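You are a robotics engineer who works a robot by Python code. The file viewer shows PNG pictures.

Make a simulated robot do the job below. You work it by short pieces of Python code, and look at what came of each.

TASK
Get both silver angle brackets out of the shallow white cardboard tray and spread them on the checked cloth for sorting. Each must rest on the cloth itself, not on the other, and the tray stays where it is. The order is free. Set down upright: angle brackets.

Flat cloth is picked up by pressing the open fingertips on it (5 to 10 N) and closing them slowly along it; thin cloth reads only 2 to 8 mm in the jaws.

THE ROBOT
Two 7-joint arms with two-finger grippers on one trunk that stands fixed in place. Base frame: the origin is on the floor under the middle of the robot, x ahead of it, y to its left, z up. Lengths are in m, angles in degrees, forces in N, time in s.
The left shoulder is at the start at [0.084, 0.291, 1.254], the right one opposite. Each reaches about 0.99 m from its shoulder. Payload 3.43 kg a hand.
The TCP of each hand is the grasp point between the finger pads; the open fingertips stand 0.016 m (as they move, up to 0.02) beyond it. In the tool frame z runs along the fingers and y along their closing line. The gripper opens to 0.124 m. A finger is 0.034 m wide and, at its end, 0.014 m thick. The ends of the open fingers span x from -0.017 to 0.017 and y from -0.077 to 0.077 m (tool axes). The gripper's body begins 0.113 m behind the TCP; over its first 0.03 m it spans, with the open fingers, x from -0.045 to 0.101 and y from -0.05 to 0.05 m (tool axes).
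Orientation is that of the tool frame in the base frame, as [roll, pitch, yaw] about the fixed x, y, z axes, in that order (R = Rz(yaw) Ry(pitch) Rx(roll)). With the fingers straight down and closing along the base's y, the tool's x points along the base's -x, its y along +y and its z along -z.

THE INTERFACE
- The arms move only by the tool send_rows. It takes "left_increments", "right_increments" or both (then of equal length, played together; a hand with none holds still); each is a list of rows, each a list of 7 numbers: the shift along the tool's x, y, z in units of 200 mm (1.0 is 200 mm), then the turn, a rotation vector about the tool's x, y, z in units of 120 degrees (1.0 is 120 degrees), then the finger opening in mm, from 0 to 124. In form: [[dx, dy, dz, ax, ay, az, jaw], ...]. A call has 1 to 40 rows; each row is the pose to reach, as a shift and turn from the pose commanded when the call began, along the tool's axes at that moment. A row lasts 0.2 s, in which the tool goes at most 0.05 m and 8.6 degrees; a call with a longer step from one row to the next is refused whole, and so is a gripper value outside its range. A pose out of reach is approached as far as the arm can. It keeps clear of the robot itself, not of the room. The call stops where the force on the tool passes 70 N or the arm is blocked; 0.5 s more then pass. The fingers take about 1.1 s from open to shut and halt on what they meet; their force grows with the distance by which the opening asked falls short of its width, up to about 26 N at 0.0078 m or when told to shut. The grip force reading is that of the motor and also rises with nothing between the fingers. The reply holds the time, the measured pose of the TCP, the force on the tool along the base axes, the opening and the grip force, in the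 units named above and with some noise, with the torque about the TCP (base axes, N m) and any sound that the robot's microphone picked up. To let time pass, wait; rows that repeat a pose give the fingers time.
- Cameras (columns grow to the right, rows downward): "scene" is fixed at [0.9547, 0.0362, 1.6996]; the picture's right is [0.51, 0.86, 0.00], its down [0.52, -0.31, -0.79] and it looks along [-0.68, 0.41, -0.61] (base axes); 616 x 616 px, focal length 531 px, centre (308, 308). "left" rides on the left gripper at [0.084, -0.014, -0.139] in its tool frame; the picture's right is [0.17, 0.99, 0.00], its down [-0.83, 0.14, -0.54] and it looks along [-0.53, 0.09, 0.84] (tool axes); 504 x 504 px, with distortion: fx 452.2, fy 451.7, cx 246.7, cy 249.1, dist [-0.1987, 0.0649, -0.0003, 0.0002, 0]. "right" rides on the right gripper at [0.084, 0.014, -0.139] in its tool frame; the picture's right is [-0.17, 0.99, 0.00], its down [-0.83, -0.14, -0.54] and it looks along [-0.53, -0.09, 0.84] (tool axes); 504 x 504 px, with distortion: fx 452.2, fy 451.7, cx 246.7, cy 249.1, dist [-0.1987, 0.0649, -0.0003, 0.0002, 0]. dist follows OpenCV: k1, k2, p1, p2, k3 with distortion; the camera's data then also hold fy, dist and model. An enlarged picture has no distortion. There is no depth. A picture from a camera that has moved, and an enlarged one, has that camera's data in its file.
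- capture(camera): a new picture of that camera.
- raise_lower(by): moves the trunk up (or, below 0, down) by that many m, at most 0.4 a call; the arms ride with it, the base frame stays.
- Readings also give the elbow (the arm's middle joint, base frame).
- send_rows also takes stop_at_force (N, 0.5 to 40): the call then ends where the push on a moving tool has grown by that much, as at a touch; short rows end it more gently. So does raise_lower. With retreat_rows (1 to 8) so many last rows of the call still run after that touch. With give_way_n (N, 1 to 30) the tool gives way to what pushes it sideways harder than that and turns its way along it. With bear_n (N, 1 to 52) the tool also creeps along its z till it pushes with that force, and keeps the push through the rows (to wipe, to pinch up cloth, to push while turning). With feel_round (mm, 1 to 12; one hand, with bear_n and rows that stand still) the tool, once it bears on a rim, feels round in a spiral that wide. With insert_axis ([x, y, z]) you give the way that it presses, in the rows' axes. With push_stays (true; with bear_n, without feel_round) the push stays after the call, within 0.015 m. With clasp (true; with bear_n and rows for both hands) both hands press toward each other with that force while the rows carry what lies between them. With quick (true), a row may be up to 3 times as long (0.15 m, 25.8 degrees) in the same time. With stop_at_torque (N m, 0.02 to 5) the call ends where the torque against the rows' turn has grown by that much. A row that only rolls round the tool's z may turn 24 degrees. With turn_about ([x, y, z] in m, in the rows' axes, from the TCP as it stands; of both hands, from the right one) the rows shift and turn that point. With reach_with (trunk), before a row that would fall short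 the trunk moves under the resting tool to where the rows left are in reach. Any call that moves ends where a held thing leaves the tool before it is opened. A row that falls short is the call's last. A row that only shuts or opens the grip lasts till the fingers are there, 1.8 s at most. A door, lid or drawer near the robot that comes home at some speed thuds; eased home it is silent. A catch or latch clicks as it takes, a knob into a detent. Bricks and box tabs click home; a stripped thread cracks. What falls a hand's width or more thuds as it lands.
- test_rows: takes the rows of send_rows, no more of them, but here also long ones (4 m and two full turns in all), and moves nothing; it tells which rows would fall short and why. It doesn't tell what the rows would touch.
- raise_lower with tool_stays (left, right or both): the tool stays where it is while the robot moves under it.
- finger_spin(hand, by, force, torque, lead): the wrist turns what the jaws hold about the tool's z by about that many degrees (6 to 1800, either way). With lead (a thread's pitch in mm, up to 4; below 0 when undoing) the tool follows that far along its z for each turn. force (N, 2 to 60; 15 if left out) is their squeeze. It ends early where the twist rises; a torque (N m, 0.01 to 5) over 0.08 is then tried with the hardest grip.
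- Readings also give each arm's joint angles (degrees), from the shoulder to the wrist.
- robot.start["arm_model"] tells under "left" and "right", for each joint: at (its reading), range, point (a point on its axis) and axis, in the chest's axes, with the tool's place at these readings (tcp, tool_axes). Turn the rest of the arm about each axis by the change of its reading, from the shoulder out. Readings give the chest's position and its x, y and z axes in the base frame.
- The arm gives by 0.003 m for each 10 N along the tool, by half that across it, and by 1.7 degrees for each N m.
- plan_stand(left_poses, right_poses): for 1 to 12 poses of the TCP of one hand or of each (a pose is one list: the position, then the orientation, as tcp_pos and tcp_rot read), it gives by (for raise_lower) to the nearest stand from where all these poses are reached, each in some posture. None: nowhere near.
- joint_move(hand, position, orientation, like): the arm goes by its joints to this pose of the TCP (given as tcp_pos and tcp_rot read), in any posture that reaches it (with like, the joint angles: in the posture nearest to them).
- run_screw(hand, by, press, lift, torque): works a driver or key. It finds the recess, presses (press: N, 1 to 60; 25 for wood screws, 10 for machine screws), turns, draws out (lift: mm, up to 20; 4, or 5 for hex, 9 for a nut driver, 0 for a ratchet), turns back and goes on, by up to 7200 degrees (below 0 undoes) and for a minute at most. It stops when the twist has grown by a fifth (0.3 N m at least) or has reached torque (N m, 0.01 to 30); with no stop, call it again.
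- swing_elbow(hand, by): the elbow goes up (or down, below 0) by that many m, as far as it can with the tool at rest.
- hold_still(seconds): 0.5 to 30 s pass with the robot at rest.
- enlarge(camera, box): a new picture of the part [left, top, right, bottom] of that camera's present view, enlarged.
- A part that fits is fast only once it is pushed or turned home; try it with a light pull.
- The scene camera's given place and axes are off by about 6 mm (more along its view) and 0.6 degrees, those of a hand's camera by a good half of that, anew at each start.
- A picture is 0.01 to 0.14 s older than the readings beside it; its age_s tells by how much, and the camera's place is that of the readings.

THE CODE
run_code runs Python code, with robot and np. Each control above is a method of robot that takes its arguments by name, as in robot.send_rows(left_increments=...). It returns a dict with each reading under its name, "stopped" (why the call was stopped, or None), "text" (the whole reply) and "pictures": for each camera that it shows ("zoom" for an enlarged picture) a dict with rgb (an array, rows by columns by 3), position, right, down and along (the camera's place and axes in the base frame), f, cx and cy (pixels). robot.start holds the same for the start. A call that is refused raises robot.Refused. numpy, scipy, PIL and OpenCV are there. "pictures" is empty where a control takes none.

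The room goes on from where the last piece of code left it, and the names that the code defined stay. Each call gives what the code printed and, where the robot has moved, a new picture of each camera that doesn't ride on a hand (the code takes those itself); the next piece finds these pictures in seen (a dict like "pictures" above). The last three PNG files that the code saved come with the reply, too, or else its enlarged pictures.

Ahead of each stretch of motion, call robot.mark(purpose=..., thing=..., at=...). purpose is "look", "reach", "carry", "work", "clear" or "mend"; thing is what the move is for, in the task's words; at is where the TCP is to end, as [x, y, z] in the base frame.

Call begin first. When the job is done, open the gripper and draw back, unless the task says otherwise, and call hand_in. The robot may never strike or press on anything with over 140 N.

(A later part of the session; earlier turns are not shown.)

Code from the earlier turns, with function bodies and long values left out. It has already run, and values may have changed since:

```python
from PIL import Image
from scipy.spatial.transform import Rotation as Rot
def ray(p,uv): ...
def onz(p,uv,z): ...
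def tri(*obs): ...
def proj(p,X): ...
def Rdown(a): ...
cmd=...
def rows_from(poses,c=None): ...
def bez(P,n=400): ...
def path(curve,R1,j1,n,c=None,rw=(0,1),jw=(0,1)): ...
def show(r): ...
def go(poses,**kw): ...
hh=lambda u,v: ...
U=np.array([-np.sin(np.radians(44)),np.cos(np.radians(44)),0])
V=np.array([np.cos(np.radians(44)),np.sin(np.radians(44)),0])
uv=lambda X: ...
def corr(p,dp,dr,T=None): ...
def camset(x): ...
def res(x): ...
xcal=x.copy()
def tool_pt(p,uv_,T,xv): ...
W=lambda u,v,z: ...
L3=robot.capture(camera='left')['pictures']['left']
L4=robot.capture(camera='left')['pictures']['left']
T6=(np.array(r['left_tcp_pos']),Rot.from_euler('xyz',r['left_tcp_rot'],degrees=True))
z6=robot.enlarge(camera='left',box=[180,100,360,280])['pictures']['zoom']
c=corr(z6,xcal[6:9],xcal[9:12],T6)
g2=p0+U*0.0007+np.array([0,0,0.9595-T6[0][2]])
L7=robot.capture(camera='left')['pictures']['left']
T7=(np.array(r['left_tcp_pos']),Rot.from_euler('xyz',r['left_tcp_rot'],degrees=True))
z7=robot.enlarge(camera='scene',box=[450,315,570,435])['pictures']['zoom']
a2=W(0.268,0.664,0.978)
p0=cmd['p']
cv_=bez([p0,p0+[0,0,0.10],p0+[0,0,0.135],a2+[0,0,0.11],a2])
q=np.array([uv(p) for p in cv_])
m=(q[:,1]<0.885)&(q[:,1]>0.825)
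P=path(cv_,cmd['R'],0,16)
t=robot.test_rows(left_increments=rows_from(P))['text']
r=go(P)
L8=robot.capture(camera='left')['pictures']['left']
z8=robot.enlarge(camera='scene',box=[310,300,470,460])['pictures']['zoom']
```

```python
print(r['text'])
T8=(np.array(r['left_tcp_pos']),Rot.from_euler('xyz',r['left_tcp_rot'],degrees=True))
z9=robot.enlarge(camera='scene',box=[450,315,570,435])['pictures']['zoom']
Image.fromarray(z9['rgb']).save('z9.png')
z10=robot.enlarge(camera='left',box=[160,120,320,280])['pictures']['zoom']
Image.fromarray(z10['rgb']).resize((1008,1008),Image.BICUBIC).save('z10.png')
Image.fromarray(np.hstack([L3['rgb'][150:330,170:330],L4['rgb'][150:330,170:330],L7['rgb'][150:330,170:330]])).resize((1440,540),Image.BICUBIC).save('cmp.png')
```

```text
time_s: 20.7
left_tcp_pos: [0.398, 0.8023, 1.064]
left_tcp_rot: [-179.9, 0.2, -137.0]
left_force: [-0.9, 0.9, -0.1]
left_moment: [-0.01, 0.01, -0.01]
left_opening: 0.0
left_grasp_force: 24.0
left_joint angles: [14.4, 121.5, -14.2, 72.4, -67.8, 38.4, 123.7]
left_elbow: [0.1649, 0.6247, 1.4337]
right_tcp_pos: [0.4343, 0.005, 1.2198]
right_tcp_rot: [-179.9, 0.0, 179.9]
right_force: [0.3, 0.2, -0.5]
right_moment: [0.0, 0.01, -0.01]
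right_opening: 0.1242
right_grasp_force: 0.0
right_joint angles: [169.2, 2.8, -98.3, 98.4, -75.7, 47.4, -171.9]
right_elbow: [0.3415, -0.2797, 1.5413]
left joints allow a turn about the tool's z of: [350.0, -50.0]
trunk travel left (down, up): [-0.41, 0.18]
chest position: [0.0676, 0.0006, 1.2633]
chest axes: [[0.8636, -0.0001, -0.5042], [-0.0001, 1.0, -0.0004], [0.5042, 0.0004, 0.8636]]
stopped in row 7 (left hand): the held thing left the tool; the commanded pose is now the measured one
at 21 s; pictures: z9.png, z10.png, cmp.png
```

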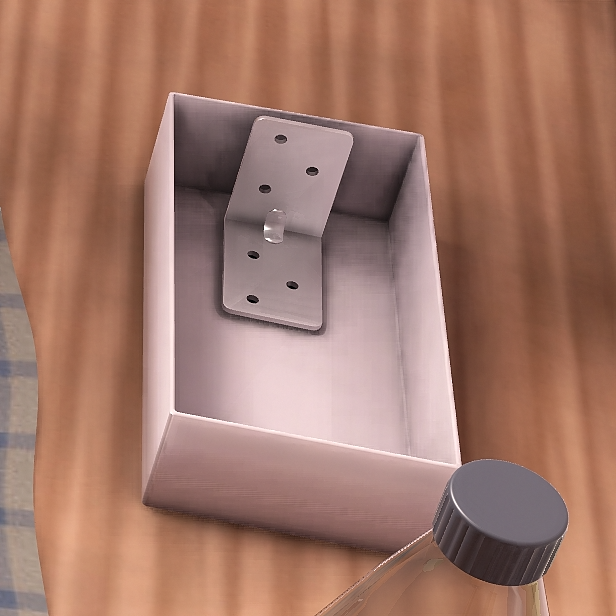

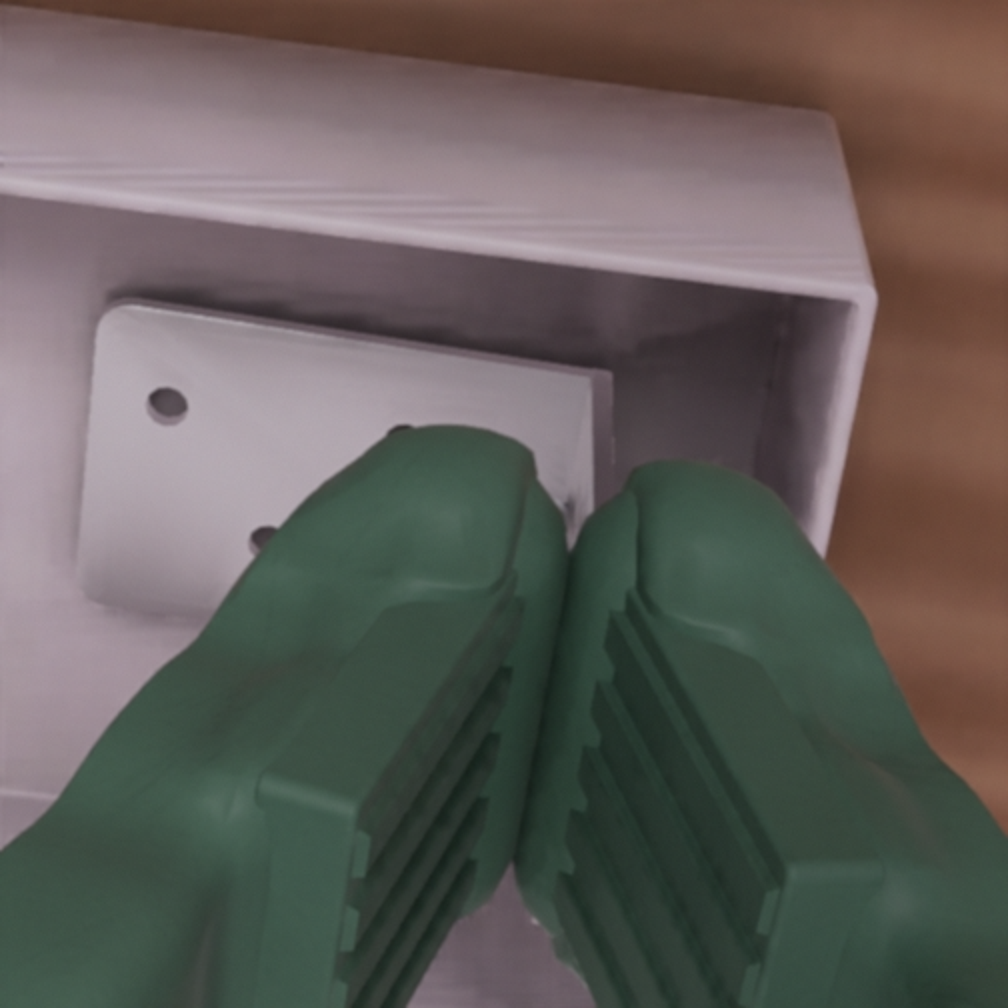

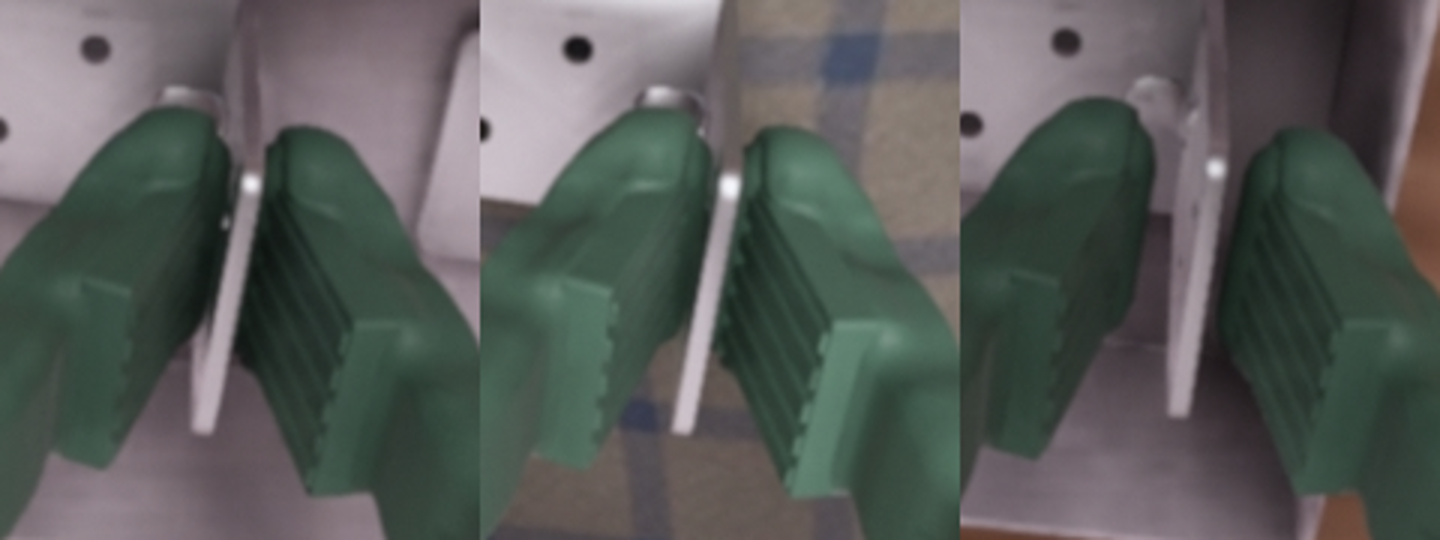

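```python
cs=corr(z9,xcal[:3],xcal[3:6])
for a,b,z in [((279,141),(281,139),0.9515),((311,172),(312.5,171),0.9376),((254,257),(253,255),0.9032),((256,302),(253,299),0.9032),((294,286.5),(292.5,285),0.9032)]:
    print(uv(onz(cs,b,z))-uv(onz(cs,a,z)))
h2=W(0.3100,0.9055,0.990)
p0=cmd['p']
robot.mark(purpose='mend',thing='second silver angle bracket',at=[float(x) for x in h2])
r=go(path(bez([p0,h2+[0,0,0.05],h2]),Rdown(42.8),12,6,jw=(0,0.01)))
L11=robot.capture(camera='left')['pictures']['left']
T11=(np.array(r['left_tcp_pos']),Rot.from_euler('xyz',r['left_tcp_rot'],degrees=True))
print(uv(T11[0]))
z11=robot.enlarge(camera='left',box=[180,100,360,280])['pictures']['zoom']
Image.fromarray(z11['rgb']).resize((1008,1008),Image.BICUBIC).save('z11.png')
```

```text
[0.0016 0.0008 0.    ]
[0.0008 0.0006 0.    ]
[ 0.0012 -0.0004  0.    ]
[ 0.0015 -0.0012  0.    ]
[ 0.0008 -0.0006  0.    ]
{'stopped': None, 'time_s': 22.2, 'left_tcp_pos': [0.4361, 0.8513, 0.9909], 'left_tcp_rot': [-179.8, 0.1, -137.1], 'left_force': [1.2, -0.2, 0.0], 'left_moment': [-0.01, 0.0, 0.0], 'left_opening': 0.012, 'left_grasp_force': 0.1, 'left_joint angles': [-13.4, 120.6, -4.6, 54.1, -55.7, 47.1, 123.8], 'left_elbow': [0.2403, 0.622, 1.3726]}
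["left joints allow a turn about the tool's z of: [360.0, -70.0]"]
[0.3094 0.9051 0.9909]
at 22 s; pictures: scene, z11.png
```

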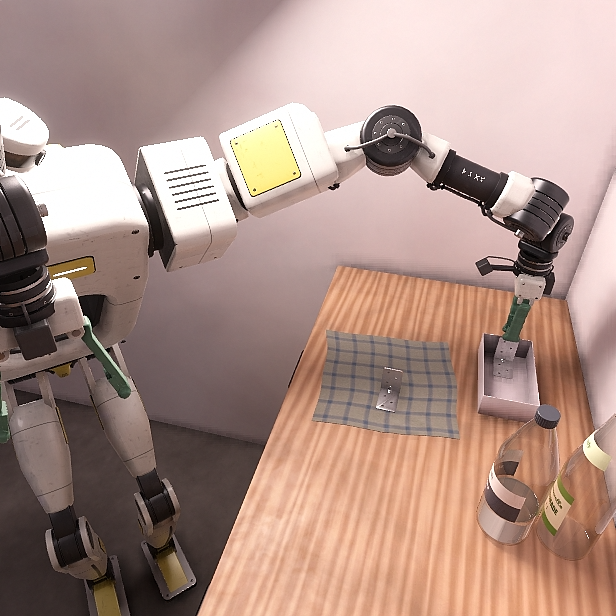

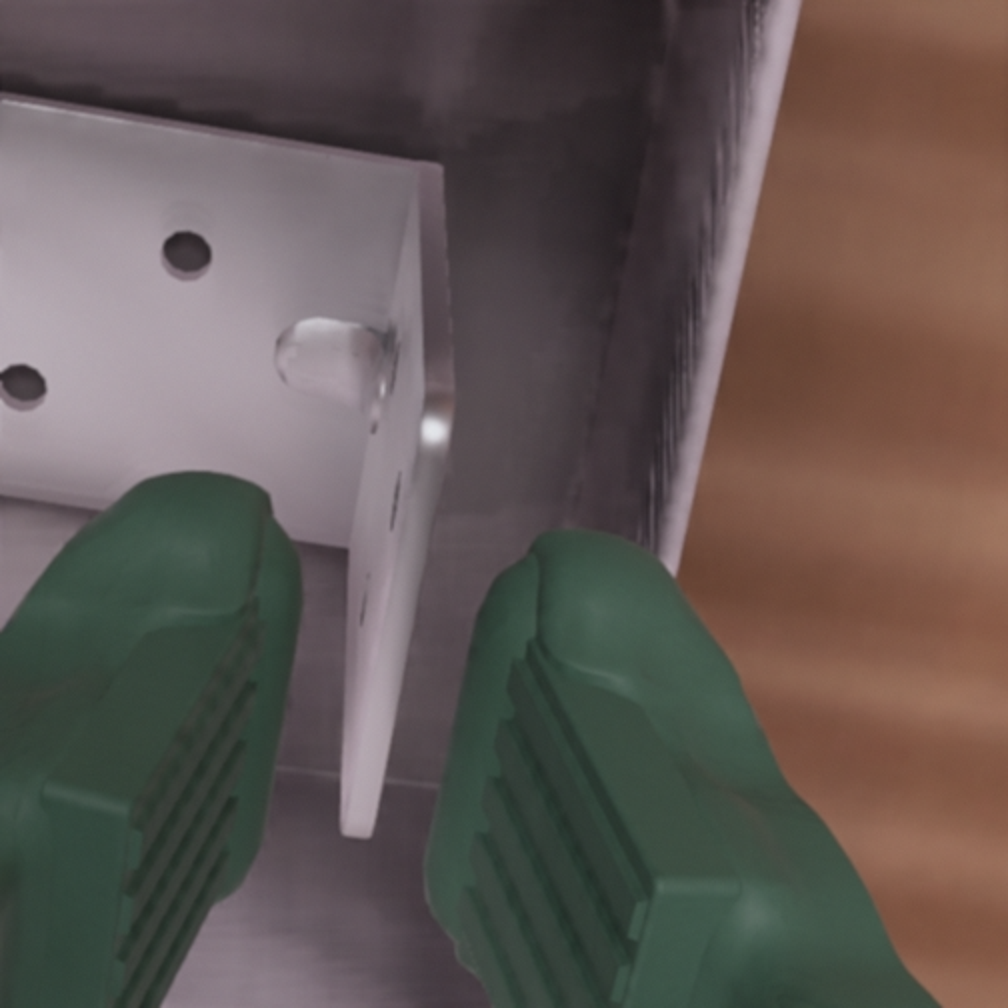

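```python
p0=cmd['p'].copy();dz=p0[2]-T11[0][2]
pts=[np.array([p0[0],p0[1],z+dz])+U*du+V*0.001 for du,z in [(0.0002,0.986),(0.0003,0.981),(0.0003,0.976),(0.0003,0.971),(0,0.966),(-0.0015,0.962),(-0.0035,0.958),(-0.005,0.954),(-0.0055,0.951)]]
robot.mark(purpose='mend',thing='second silver angle bracket',at=[float(x) for x in pts[-1]])
r=go([(p,cmd['R'],12) for p in pts],stop_at_force=4)
if not r['stopped']: r=go([(cmd['p'],cmd['R'],0)])
L12=robot.capture(camera='left')['pictures']['left']
T12=(np.array(r['left_tcp_pos']),Rot.from_euler('xyz',r['left_tcp_rot'],degrees=True))
print(uv(T12[0]))
Image.fromarray(L12['rgb']).resize((1008,1008),Image.BICUBIC).save('L12.png')
z12=robot.enlarge(camera='scene',box=[450,315,570,435])['pictures']['zoom']
Image.fromarray(z12['rgb']).save('z12.png')
```

```text
{'stopped': None, 'time_s': 24.4, 'left_tcp_pos': [0.4407, 0.8456, 0.9502], 'left_tcp_rot': [-179.8, 0.1, -136.9], 'left_force': [0.9, -0.4, -0.1], 'left_moment': [0.05, 0.01, 0.01], 'left_opening': 0.012, 'left_grasp_force': 0.4, 'left_joint angles': [-18.9, 118.7, -0.4, 54.7, -52.1, 44.2, 126.9], 'left_elbow': [0.2437, 0.6282, 1.3523]}
["left joints allow a turn about the tool's z of: [360.0, -70.0]"]
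{'stopped': None, 'time_s': 25.2, 'left_tcp_pos': [0.4406, 0.8455, 0.9501], 'left_tcp_rot': [-179.8, 0.1, -136.9], 'left_force': [0.7, 0.2, -0.1], 'left_moment': [-0.01, 0.02, 0.01], 'left_opening': 0.0024, 'left_grasp_force': 22.0, 'left_joint angles': [-18.9, 118.7, -0.4, 54.7, -52.1, 44.2, 126.9], 'left_elbow': [0.2437, 0.6282, 1.3523]}
["left joints allow a turn about the tool's z of: [360.0, -70.0]"]
[0.3021 0.9043 0.9501]
at 25 s; pictures: scene, L12.png, z12.png
```

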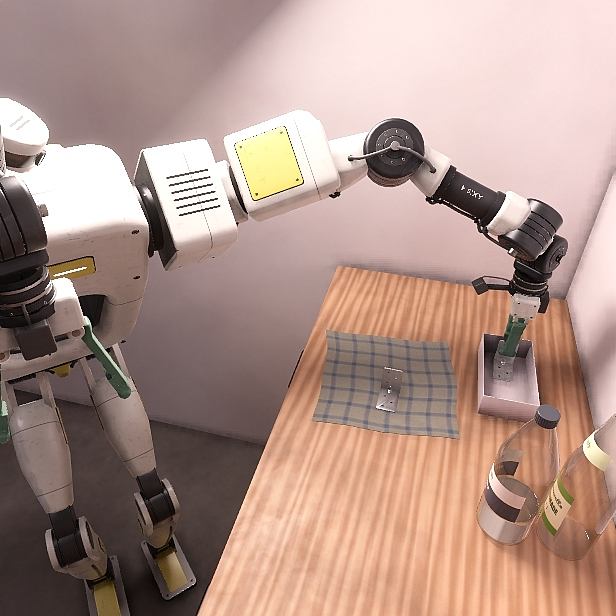

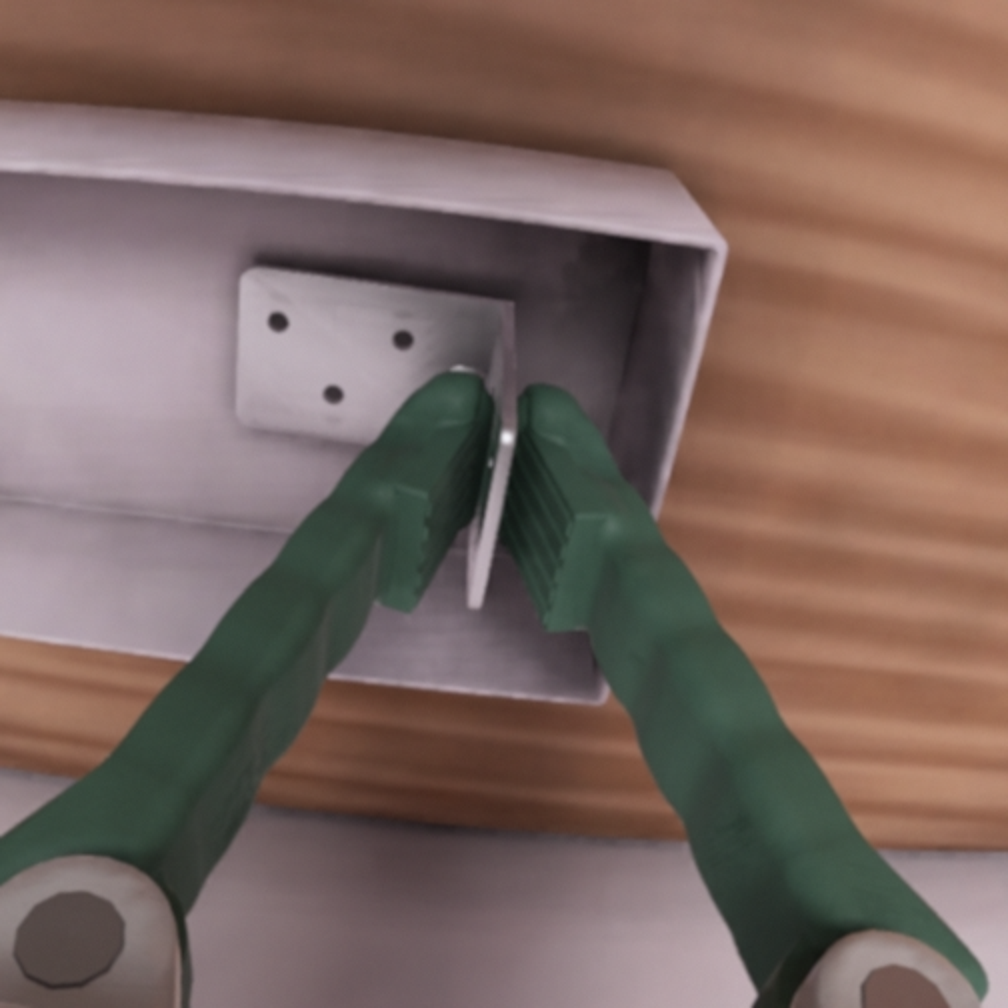

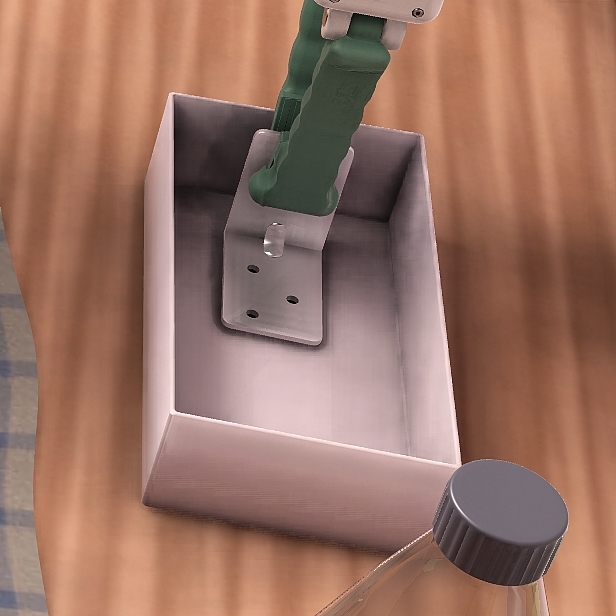

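```python
p0=cmd['p'].copy();p1=p0+np.array([0,0,0.04])
robot.mark(purpose='carry',thing='second silver angle bracket',at=[float(x) for x in W(0.268,0.664,0.947)])
r=go(path(bez([p0,p1]),cmd['R'],0,5))
L13=robot.capture(camera='left')['pictures']['left']
Image.fromarray(L13['rgb']).resize((1008,1008),Image.BICUBIC).save('L13.png')
```

```text
{'stopped': None, 'time_s': 26.6, 'left_tcp_pos': [0.4401, 0.8468, 0.9907], 'left_tcp_rot': [-179.8, 0.2, -137.1], 'left_force': [-0.1, -0.5, -0.5], 'left_moment': [0.03, -0.01, -0.01], 'left_opening': 0.0024, 'left_grasp_force': 21.6, 'left_joint angles': [-13.7, 120.7, -3.6, 54.4, -56.2, 46.5, 124.0], 'left_elbow': [0.2404, 0.623, 1.3729]}
["left joints allow a turn about the tool's z of: [360.0, -70.0]"]
at 27 s; pictures: scene, L13.png
```

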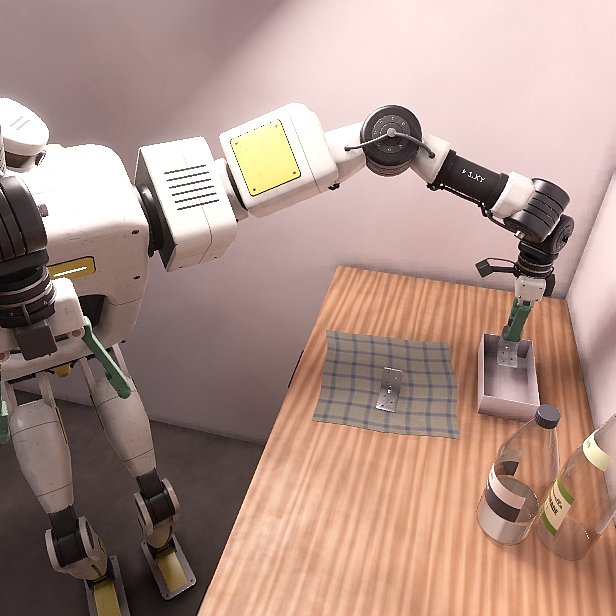

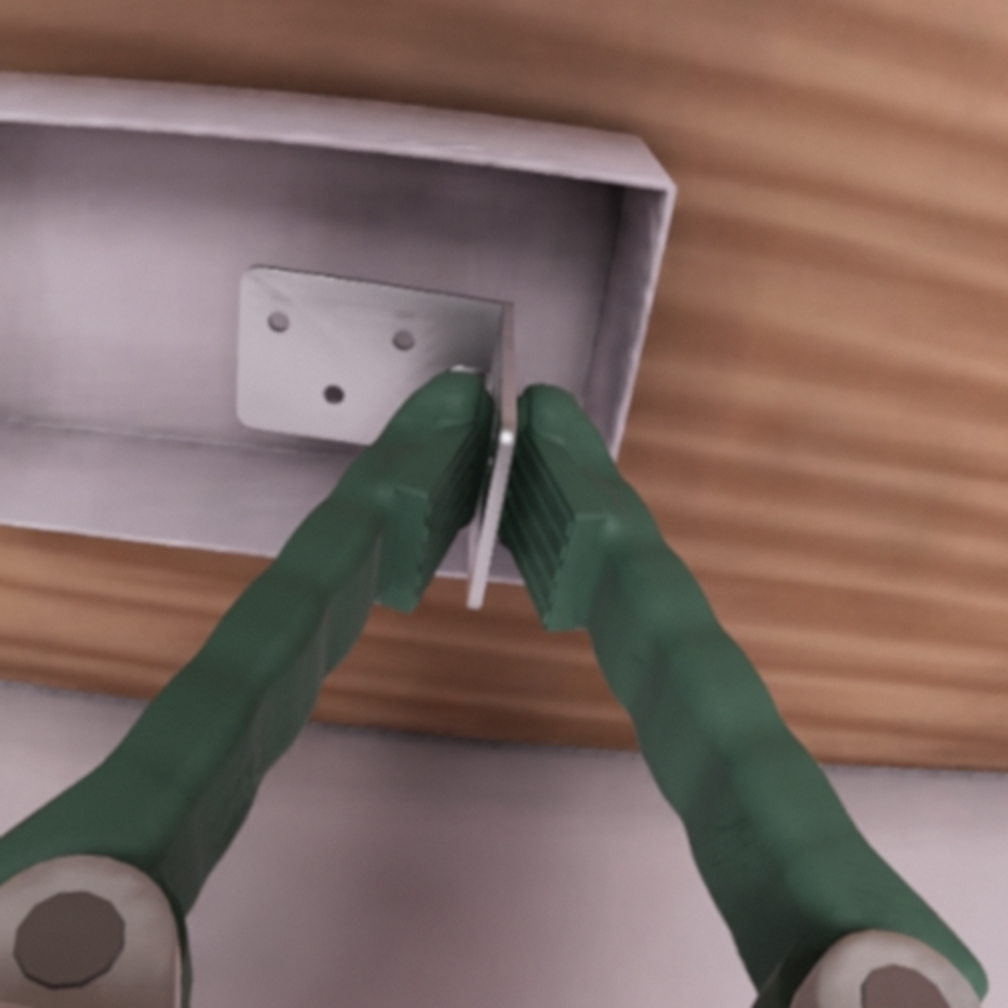

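```python
a2=W(0.270,0.664,0.962)
p0=cmd['p']
cv_=bez([p0,p0+[0,0,0.05],p0+[0,0,0.06],a2+[0,0,0.085],a2])
q=np.array([uv(p) for p in cv_]);m=(q[:,1]<0.885)&(q[:,1]>0.825);print(q[m,2].min(),q[:,2].max())
assert q[m,2].min()>1.02
robot.mark(purpose='carry',thing='second silver angle bracket',at=[float(x) for x in W(0.270,0.664,0.947)])
r=go(path(cv_,cmd['R'],0,15))
if not r['stopped']:
    r=go([(np.array([a2[0],a2[1],z]),cmd['R'],0) for z in [0.957,0.953,0.950,0.948,0.946,0.9445,0.943]],stop_at_force=3)
L14=robot.capture(camera='left')['pictures']['left']
Image.fromarray(L14['rgb']).resize((1008,1008),Image.BICUBIC).save('L14.png')
z14=robot.enlarge(camera='scene',box=[310,300,470,460])['pictures']['zoom']
Image.fromarray(z14['rgb']).save('z14.png')
```

```text
1.0312346529275014 1.0376266283587028
{'stopped': None, 'time_s': 29.9, 'left_tcp_pos': [0.2897, 0.6556, 0.9613], 'left_tcp_rot': [-179.9, 0.1, -137.0], 'left_force': [0.1, -0.2, -0.4], 'left_moment': [-0.03, 0.0, -0.01], 'left_opening': 0.0024, 'left_grasp_force': 21.9, 'left_joint angles': [55.1, 118.2, -47.5, 119.0, -60.5, 13.1, 148.3], 'left_elbow': [0.0378, 0.6401, 1.4086]}
["left joints allow a turn about the tool's z of: [330.0, -20.0]"]
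{'stopped': "stopped in row 7 (left hand): the force on the tool changed by as much as was asked; the commanded pose now lies on the row's line, as far along as the tool got", 'time_s': 31.8, 'left_tcp_pos': [0.29, 0.6549, 0.9469], 'left_tcp_rot': [-180.0, 0.1, -137.0], 'left_force': [-1.4, 1.0, 1.8], 'left_moment': [0.01, 0.04, 0.0], 'left_opening': 0.0024, 'left_grasp_force': 21.5, 'left_joint angles': [54.7, 116.9, -48.9, 118.6, -59.4, 11.4, 148.2], 'left_elbow': [0.0406, 0.6475, 1.4015]}
["left joints allow a turn about the tool's z of: [330.0, -20.0]", "stopped in row 7 (left hand): the force on the tool changed by as much as was asked; the commanded pose now lies on the row's line, as far along as the tool got"]
at 32 s; pictures: scene, L14.png, z14.png
```

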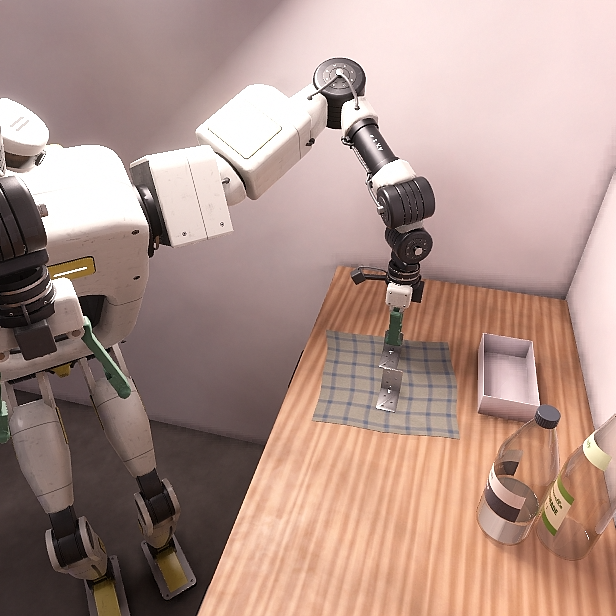

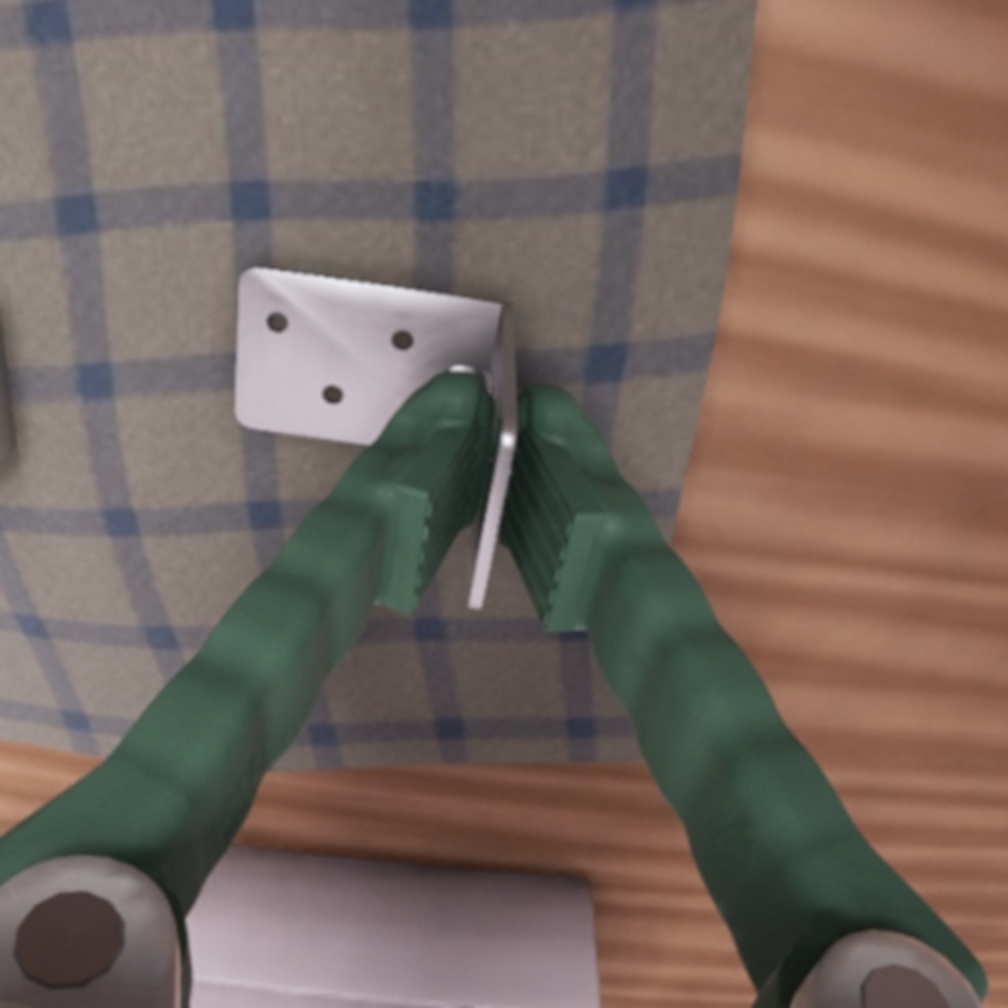

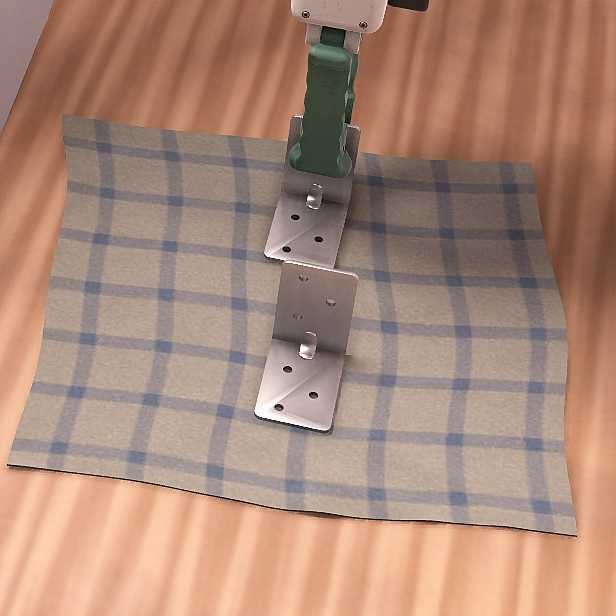

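```python
p0=cmd['p'].copy();p1=p0+np.array([0,0,0.17])-U*0.03
robot.mark(purpose='clear',thing='second silver angle bracket',at=[float(x) for x in p1])
c=dict(cmd);c['j']=26
r=go([(p0,cmd['R'],26)]+path(bez([p0,p0+[0,0,0.09],p1]),cmd['R'],124,8,c=c,jw=(0.05,0.9)))
L15=robot.capture(camera='left')['pictures']['left']
Image.fromarray(L15['rgb']).resize((1008,1008),Image.BICUBIC).save('L15.png')
z15=robot.enlarge(camera='scene',box=[300,280,560,540])['pictures']['zoom']
Image.fromarray(z15['rgb']).save('z15.png')
```

```text
{'stopped': None, 'time_s': 34.5, 'left_tcp_pos': [0.3101, 0.6328, 1.1173], 'left_tcp_rot': [-179.9, 0.1, -137.0], 'left_force': [0.0, 0.2, 0.3], 'left_moment': [-0.02, -0.01, 0.01], 'left_opening': 0.1236, 'left_grasp_force': 0.1, 'left_joint angles': [50.0, 132.4, -27.4, 117.9, -67.6, 33.5, 150.1], 'left_elbow': [0.0299, 0.5835, 1.498]}
["left joints allow a turn about the tool's z of: [320.0, -20.0]"]
at 35 s; pictures: scene, L15.png, z15.png
```

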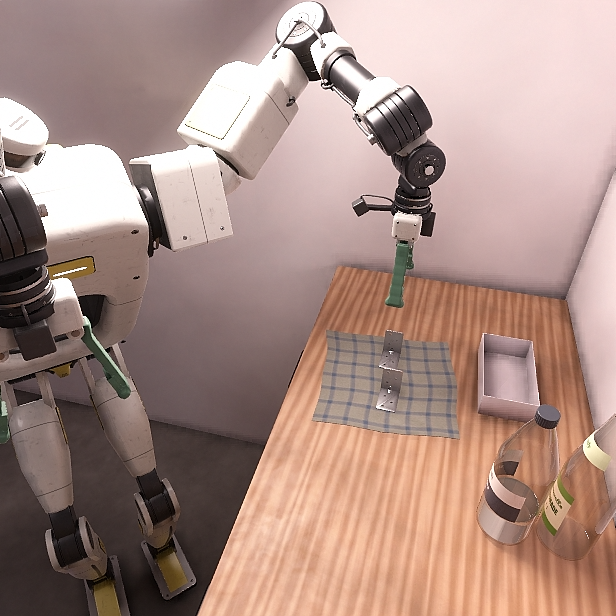

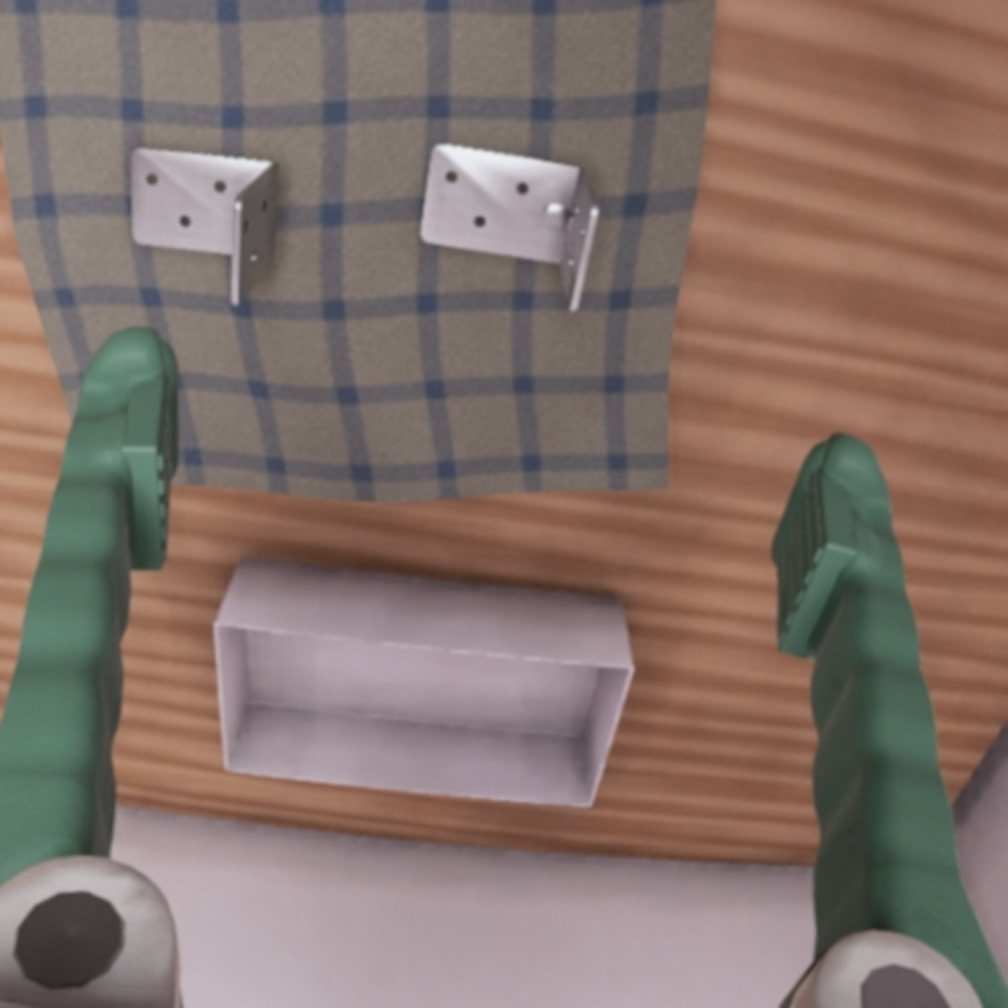

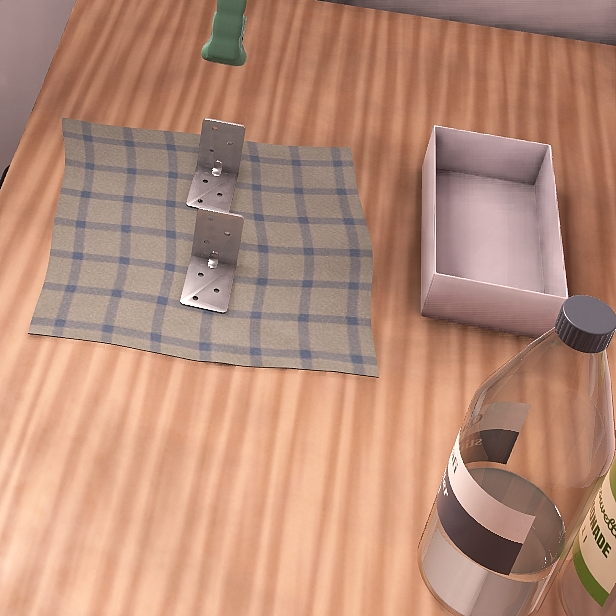

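Request:
hand_in()

```text
Handed in.
```

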